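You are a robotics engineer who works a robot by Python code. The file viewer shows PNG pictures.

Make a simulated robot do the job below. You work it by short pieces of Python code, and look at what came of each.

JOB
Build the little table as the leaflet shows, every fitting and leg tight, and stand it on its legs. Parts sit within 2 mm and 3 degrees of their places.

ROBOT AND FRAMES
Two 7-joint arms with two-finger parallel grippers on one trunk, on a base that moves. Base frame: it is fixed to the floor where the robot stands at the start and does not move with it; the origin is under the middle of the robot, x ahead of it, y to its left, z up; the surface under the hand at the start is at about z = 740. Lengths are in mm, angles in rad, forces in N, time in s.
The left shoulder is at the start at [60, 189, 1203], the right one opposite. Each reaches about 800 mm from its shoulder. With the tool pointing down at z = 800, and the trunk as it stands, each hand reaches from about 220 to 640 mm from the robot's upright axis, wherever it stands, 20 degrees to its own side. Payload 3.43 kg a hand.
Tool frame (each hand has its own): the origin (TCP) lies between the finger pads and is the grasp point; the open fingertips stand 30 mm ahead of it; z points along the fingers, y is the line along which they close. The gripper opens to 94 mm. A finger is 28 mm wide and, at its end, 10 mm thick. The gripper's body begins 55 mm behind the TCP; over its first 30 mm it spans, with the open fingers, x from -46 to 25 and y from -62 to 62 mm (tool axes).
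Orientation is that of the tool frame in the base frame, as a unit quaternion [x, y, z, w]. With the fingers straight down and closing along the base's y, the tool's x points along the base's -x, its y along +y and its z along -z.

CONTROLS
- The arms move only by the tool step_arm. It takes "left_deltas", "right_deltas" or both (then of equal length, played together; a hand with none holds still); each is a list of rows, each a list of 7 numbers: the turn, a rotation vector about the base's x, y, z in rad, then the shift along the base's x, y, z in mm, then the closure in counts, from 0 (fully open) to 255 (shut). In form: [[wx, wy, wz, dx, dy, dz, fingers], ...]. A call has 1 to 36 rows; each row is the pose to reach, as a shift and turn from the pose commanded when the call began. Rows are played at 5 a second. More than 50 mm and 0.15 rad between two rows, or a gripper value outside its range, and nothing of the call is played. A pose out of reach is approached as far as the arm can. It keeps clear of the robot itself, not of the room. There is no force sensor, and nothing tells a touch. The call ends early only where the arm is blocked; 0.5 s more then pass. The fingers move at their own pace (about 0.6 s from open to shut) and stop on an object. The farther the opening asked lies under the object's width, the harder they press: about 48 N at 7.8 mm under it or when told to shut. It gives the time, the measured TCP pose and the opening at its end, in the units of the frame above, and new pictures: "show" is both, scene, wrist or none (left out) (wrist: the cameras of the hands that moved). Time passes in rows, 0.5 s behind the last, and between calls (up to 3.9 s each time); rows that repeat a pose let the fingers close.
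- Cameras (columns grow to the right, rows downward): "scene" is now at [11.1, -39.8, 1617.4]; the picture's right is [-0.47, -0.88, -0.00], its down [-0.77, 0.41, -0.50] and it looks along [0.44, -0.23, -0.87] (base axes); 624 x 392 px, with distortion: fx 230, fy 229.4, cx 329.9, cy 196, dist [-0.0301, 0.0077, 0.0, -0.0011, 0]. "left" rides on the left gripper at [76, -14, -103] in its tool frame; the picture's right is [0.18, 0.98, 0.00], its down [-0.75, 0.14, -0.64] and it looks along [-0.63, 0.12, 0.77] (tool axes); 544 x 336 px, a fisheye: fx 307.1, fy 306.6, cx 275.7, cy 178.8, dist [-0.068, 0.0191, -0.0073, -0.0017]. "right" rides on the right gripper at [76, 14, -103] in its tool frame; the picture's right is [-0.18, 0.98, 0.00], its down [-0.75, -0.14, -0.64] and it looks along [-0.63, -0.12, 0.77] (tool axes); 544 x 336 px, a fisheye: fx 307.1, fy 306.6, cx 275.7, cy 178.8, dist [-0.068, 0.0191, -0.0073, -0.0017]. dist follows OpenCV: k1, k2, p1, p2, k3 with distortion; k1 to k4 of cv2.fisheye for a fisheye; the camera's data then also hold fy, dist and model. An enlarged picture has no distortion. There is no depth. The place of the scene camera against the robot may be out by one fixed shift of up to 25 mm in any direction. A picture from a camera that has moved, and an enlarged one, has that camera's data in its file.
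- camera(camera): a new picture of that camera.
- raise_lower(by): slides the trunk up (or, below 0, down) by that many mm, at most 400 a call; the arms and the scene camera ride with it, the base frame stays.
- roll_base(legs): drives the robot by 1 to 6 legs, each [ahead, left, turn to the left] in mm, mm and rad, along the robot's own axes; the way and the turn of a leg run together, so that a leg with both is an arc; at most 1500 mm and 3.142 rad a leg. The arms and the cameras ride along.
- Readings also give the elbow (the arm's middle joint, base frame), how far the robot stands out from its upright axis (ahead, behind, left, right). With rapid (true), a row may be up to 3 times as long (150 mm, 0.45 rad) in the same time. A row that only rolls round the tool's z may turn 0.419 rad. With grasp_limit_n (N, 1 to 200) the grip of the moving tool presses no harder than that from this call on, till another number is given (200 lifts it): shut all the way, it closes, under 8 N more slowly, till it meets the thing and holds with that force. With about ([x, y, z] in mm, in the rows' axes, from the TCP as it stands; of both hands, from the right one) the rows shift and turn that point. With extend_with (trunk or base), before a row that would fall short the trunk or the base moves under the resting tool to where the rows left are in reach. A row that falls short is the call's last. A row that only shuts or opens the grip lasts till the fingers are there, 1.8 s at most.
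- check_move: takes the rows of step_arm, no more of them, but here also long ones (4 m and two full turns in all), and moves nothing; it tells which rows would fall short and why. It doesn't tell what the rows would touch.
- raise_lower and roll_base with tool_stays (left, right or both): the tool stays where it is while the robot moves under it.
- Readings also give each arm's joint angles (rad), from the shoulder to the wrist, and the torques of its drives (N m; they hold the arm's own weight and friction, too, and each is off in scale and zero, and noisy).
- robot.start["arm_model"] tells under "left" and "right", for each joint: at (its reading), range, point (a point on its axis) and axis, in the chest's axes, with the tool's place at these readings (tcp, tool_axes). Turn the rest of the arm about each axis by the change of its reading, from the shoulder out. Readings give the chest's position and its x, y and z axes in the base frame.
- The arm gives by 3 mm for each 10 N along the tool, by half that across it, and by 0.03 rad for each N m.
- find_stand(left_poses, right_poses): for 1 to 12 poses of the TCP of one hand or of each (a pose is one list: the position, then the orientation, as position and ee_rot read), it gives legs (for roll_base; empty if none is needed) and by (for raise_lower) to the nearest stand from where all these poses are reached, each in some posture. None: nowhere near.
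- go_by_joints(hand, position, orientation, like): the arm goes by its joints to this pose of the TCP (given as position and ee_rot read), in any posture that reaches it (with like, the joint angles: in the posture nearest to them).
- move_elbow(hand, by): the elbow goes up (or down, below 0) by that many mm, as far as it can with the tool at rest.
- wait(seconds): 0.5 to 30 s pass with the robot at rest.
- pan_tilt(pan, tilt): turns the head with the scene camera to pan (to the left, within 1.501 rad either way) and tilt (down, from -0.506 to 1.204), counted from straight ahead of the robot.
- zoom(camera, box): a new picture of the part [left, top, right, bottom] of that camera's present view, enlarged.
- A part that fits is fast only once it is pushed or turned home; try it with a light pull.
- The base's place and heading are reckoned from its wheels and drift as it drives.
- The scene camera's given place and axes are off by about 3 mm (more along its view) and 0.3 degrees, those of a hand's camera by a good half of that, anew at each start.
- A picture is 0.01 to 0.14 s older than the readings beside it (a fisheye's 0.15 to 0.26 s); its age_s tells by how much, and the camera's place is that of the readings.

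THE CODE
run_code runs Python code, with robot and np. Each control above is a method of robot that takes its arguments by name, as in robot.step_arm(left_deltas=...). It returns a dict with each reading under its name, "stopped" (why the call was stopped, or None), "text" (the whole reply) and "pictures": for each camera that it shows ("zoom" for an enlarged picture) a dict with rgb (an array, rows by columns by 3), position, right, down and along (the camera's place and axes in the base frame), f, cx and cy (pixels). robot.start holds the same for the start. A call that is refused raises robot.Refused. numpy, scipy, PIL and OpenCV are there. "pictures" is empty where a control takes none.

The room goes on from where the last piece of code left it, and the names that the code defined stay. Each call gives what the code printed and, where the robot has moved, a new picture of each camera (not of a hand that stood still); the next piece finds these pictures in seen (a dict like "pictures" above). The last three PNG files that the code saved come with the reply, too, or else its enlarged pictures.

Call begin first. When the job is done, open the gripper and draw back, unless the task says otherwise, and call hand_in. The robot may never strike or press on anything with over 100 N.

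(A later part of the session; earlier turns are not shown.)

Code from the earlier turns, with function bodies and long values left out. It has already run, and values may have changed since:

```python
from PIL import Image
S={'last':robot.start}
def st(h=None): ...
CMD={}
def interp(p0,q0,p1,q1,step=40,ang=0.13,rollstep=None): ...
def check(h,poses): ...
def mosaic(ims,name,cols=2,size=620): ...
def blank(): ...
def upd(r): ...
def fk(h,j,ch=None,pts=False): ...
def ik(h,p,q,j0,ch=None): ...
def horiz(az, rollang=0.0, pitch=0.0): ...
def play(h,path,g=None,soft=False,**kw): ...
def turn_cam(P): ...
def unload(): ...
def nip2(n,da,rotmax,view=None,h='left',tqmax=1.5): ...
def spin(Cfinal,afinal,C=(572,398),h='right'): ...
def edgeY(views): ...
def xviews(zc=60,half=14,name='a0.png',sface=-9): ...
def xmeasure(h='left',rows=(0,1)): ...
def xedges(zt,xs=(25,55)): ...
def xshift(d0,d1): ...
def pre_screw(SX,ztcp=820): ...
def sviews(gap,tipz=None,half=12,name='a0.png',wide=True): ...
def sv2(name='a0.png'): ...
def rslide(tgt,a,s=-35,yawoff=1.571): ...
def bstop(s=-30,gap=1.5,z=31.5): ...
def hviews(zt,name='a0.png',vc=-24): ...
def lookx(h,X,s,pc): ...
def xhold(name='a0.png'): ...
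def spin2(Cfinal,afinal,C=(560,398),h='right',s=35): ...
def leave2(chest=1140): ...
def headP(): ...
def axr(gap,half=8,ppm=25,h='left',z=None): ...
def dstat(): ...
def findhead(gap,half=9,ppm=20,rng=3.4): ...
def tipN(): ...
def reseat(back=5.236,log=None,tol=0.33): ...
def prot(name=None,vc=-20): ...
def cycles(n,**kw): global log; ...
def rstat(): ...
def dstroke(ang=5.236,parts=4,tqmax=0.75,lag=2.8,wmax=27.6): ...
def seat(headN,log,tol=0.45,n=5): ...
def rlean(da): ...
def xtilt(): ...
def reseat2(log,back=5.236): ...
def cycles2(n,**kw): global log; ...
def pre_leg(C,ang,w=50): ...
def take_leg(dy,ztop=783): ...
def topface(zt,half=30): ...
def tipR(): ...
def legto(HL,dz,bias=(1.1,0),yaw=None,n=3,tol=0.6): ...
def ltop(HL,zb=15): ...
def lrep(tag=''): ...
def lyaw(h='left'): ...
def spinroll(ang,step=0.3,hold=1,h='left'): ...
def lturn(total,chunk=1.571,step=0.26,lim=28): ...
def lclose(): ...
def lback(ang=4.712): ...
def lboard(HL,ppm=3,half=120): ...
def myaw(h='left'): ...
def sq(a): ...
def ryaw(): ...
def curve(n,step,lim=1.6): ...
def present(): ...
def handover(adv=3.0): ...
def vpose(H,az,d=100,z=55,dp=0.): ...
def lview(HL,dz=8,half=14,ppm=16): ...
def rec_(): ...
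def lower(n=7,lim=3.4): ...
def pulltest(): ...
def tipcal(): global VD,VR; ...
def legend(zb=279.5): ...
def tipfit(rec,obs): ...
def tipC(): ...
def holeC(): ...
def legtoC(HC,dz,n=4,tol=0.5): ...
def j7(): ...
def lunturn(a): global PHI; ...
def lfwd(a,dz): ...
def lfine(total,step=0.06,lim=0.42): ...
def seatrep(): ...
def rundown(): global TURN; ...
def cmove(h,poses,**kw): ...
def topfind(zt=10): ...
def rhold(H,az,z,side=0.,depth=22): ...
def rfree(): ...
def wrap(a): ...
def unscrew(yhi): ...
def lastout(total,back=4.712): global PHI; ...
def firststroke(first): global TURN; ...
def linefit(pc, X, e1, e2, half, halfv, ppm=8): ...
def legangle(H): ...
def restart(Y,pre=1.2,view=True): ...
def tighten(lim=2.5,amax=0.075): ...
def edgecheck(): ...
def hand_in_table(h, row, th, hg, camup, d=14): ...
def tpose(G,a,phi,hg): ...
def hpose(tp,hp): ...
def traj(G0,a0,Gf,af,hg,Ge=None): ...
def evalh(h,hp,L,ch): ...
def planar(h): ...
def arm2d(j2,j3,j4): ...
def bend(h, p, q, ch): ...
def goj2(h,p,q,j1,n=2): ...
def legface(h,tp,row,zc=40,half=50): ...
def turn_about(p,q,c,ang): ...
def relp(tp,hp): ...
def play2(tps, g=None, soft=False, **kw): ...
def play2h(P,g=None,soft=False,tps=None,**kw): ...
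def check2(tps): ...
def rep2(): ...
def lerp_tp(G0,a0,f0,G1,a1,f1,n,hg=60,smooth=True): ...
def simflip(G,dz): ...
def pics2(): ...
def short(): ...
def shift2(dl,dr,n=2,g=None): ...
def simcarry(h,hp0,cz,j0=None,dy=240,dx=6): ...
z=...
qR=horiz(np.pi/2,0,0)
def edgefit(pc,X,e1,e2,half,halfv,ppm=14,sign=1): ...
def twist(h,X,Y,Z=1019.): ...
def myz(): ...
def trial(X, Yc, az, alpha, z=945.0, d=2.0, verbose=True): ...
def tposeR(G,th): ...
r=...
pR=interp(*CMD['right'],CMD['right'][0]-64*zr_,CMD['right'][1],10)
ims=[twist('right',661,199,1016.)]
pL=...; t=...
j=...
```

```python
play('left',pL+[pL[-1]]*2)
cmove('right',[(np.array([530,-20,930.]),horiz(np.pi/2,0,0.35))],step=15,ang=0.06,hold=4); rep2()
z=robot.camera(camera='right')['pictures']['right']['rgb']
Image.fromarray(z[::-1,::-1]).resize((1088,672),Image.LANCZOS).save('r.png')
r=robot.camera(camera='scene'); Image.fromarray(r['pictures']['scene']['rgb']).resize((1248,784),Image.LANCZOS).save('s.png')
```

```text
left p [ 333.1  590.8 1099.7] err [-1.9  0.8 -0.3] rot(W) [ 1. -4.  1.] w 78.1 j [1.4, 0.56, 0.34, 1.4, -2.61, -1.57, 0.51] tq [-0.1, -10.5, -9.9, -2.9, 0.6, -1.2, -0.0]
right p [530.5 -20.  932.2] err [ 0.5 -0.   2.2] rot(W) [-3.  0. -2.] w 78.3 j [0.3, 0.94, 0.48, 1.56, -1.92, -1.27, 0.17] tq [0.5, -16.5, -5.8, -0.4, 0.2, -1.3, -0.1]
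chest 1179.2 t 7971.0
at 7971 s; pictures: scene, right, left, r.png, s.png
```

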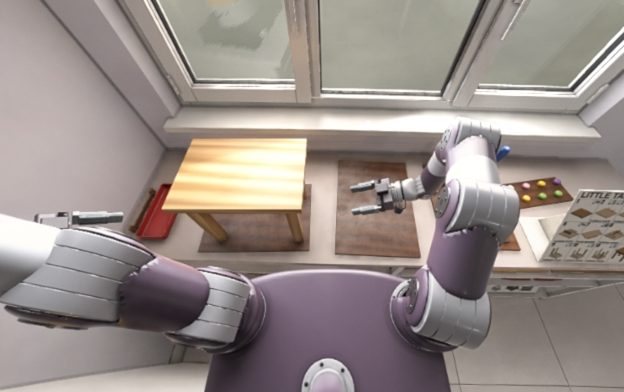

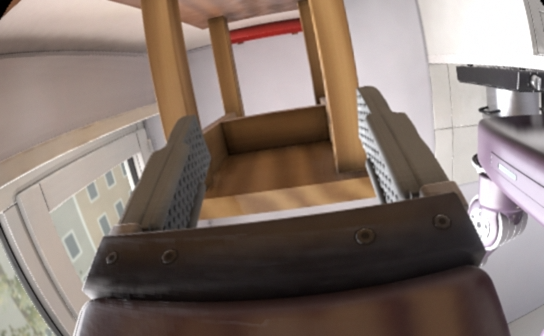

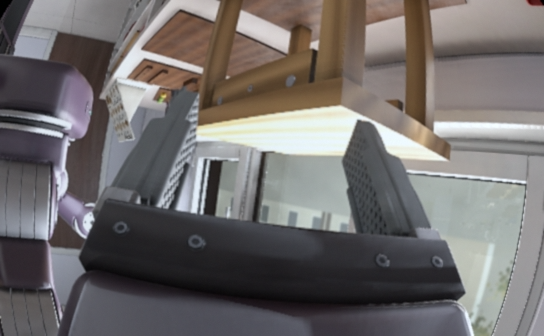

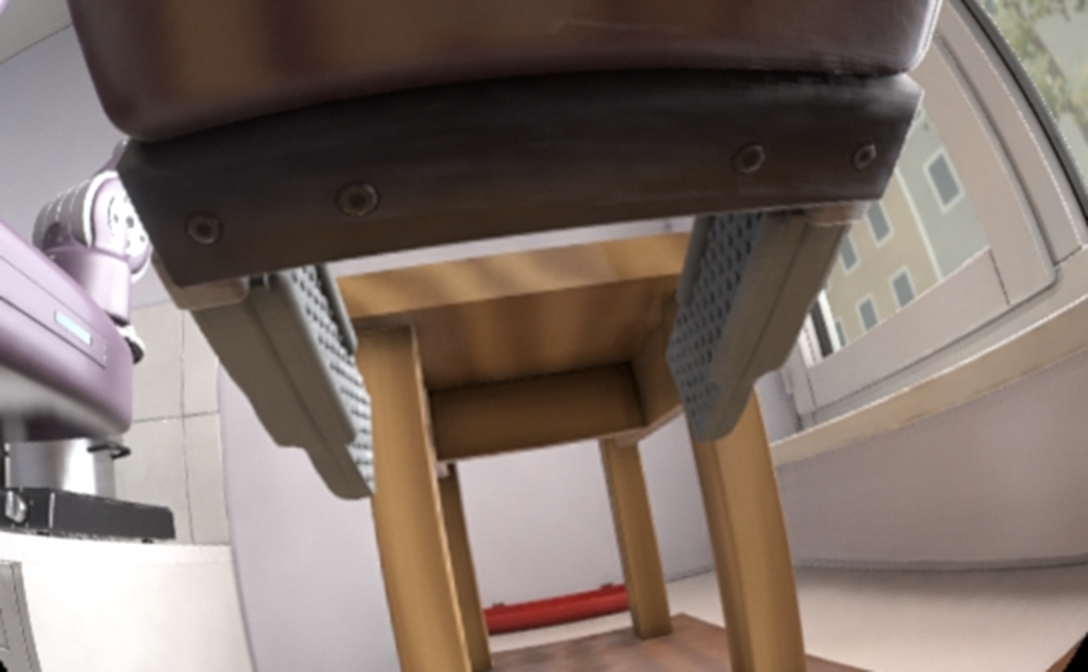

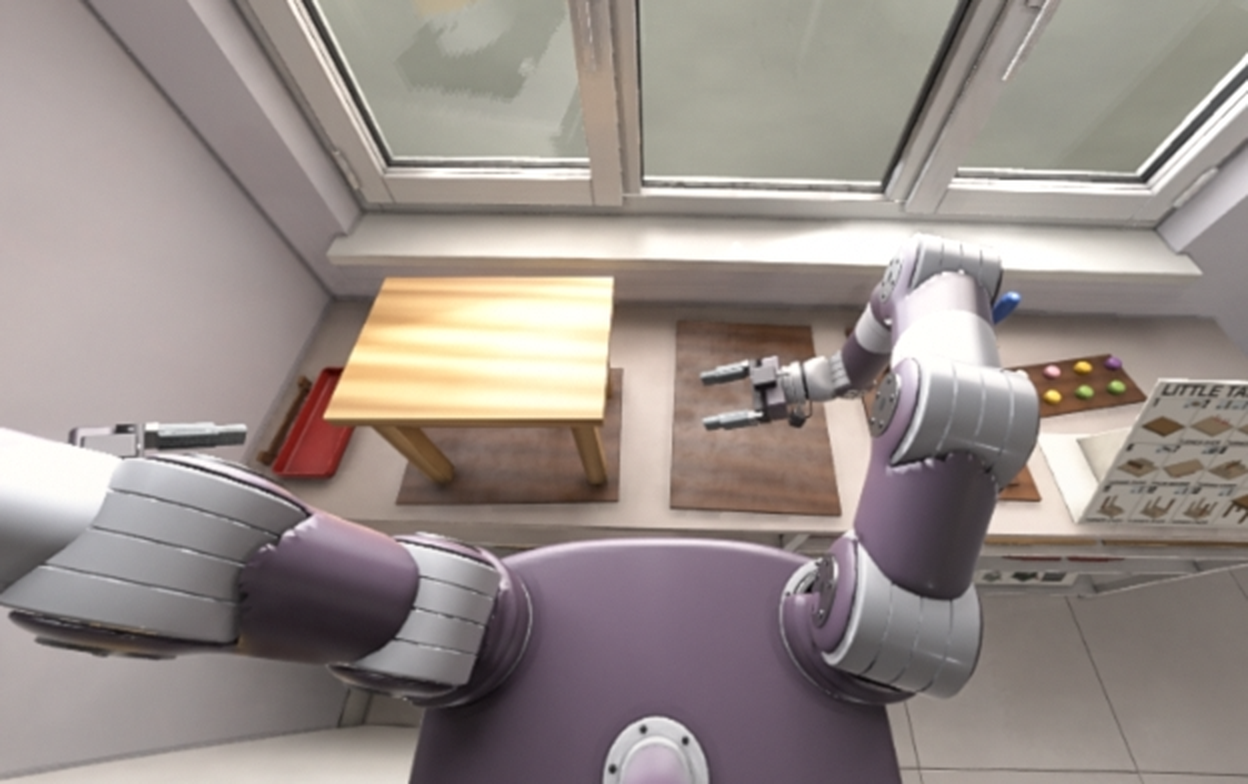

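```python
cmove('right',[(np.array([560,20,1000.]),horiz(np.pi/2,0,0.35))],step=20,hold=1)
shift2([0,0,0],[0,0,0],n=4,g=0)
a=robot.zoom(camera='left',box=[190,0,370,150])['pictures']['zoom']['rgb'][::-1,::-1]
r=robot.pan_tilt(pan=-0.85,tilt=S['last']['head pan, tilt'][1]); upd(r)
b=r['pictures']['scene']['rgb']
mosaic([np.ascontiguousarray(a),b],'m.png',size=700)
st()
```

```text
left p [ 333.4  591.1 1099.4] x [-0.337, 0.548, -0.765] z [0.404, -0.65, -0.644] grip 93.9 j [1.396, 0.56, 0.34, 1.398, -2.609, -1.569, 0.515]
right p [ 560.5   18.9 1001.1] x [-0.002, -0.347, -0.938] z [0.001, 0.938, -0.347] grip 94.3 j [0.185, 0.782, 0.419, 1.621, -1.854, -1.292, 0.33]
base [111.781, 85.193, 0.004] chest z 1179.2 out [508.0, 261.0, 694.0, 309.0] t 7976.1 stopped None
at 7976 s; pictures: scene, right, left, m.png
```

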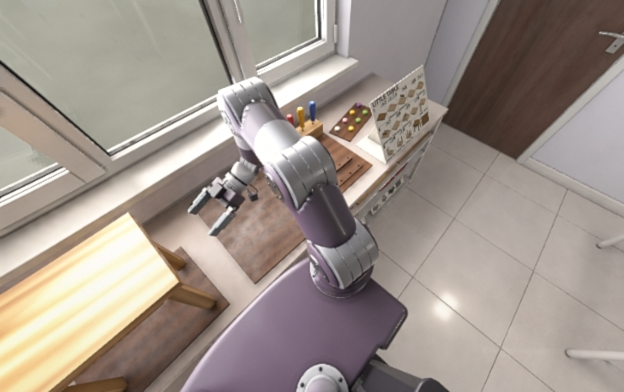

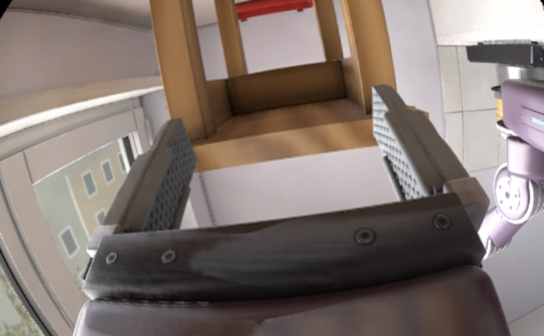

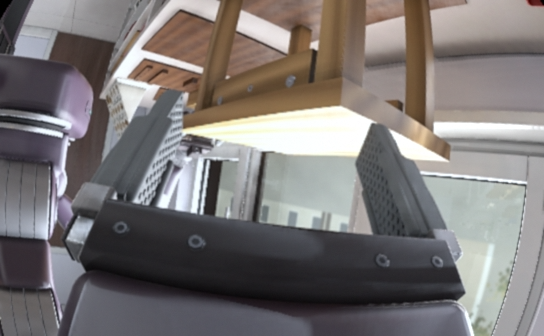

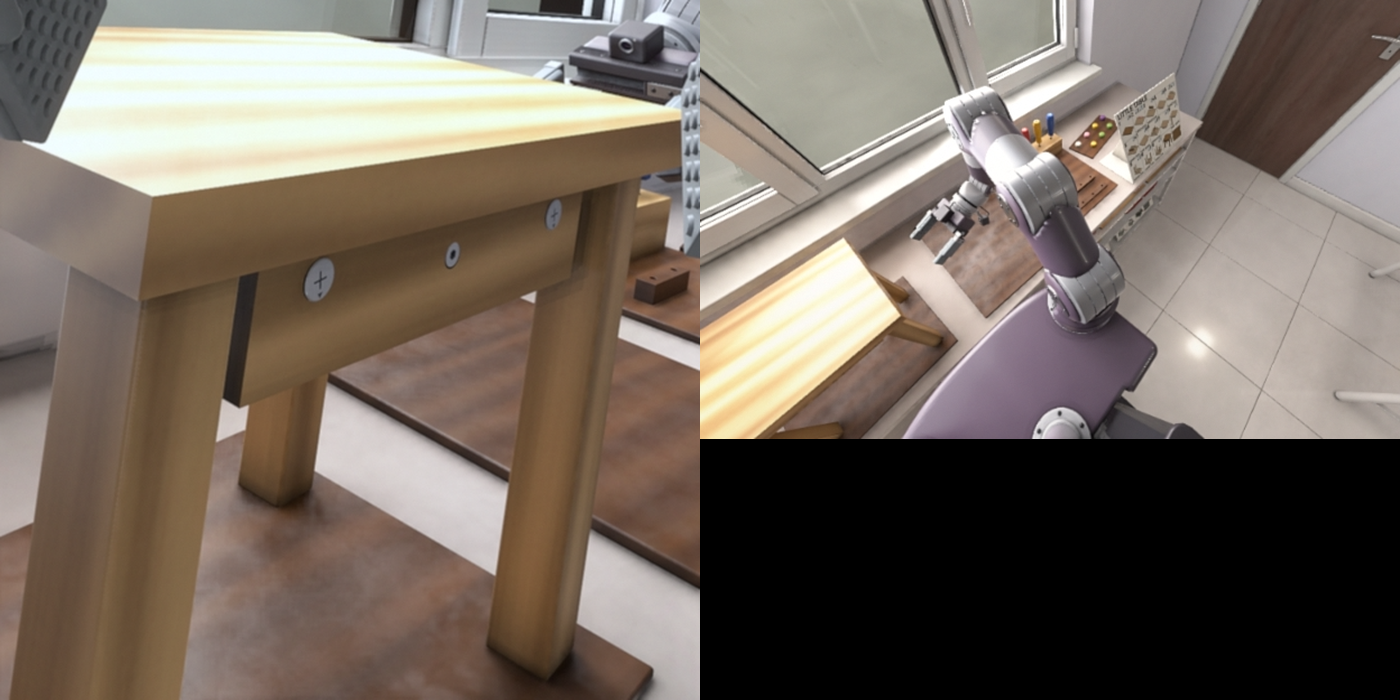

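Request:
hand_in()

```text
Handed in.
```

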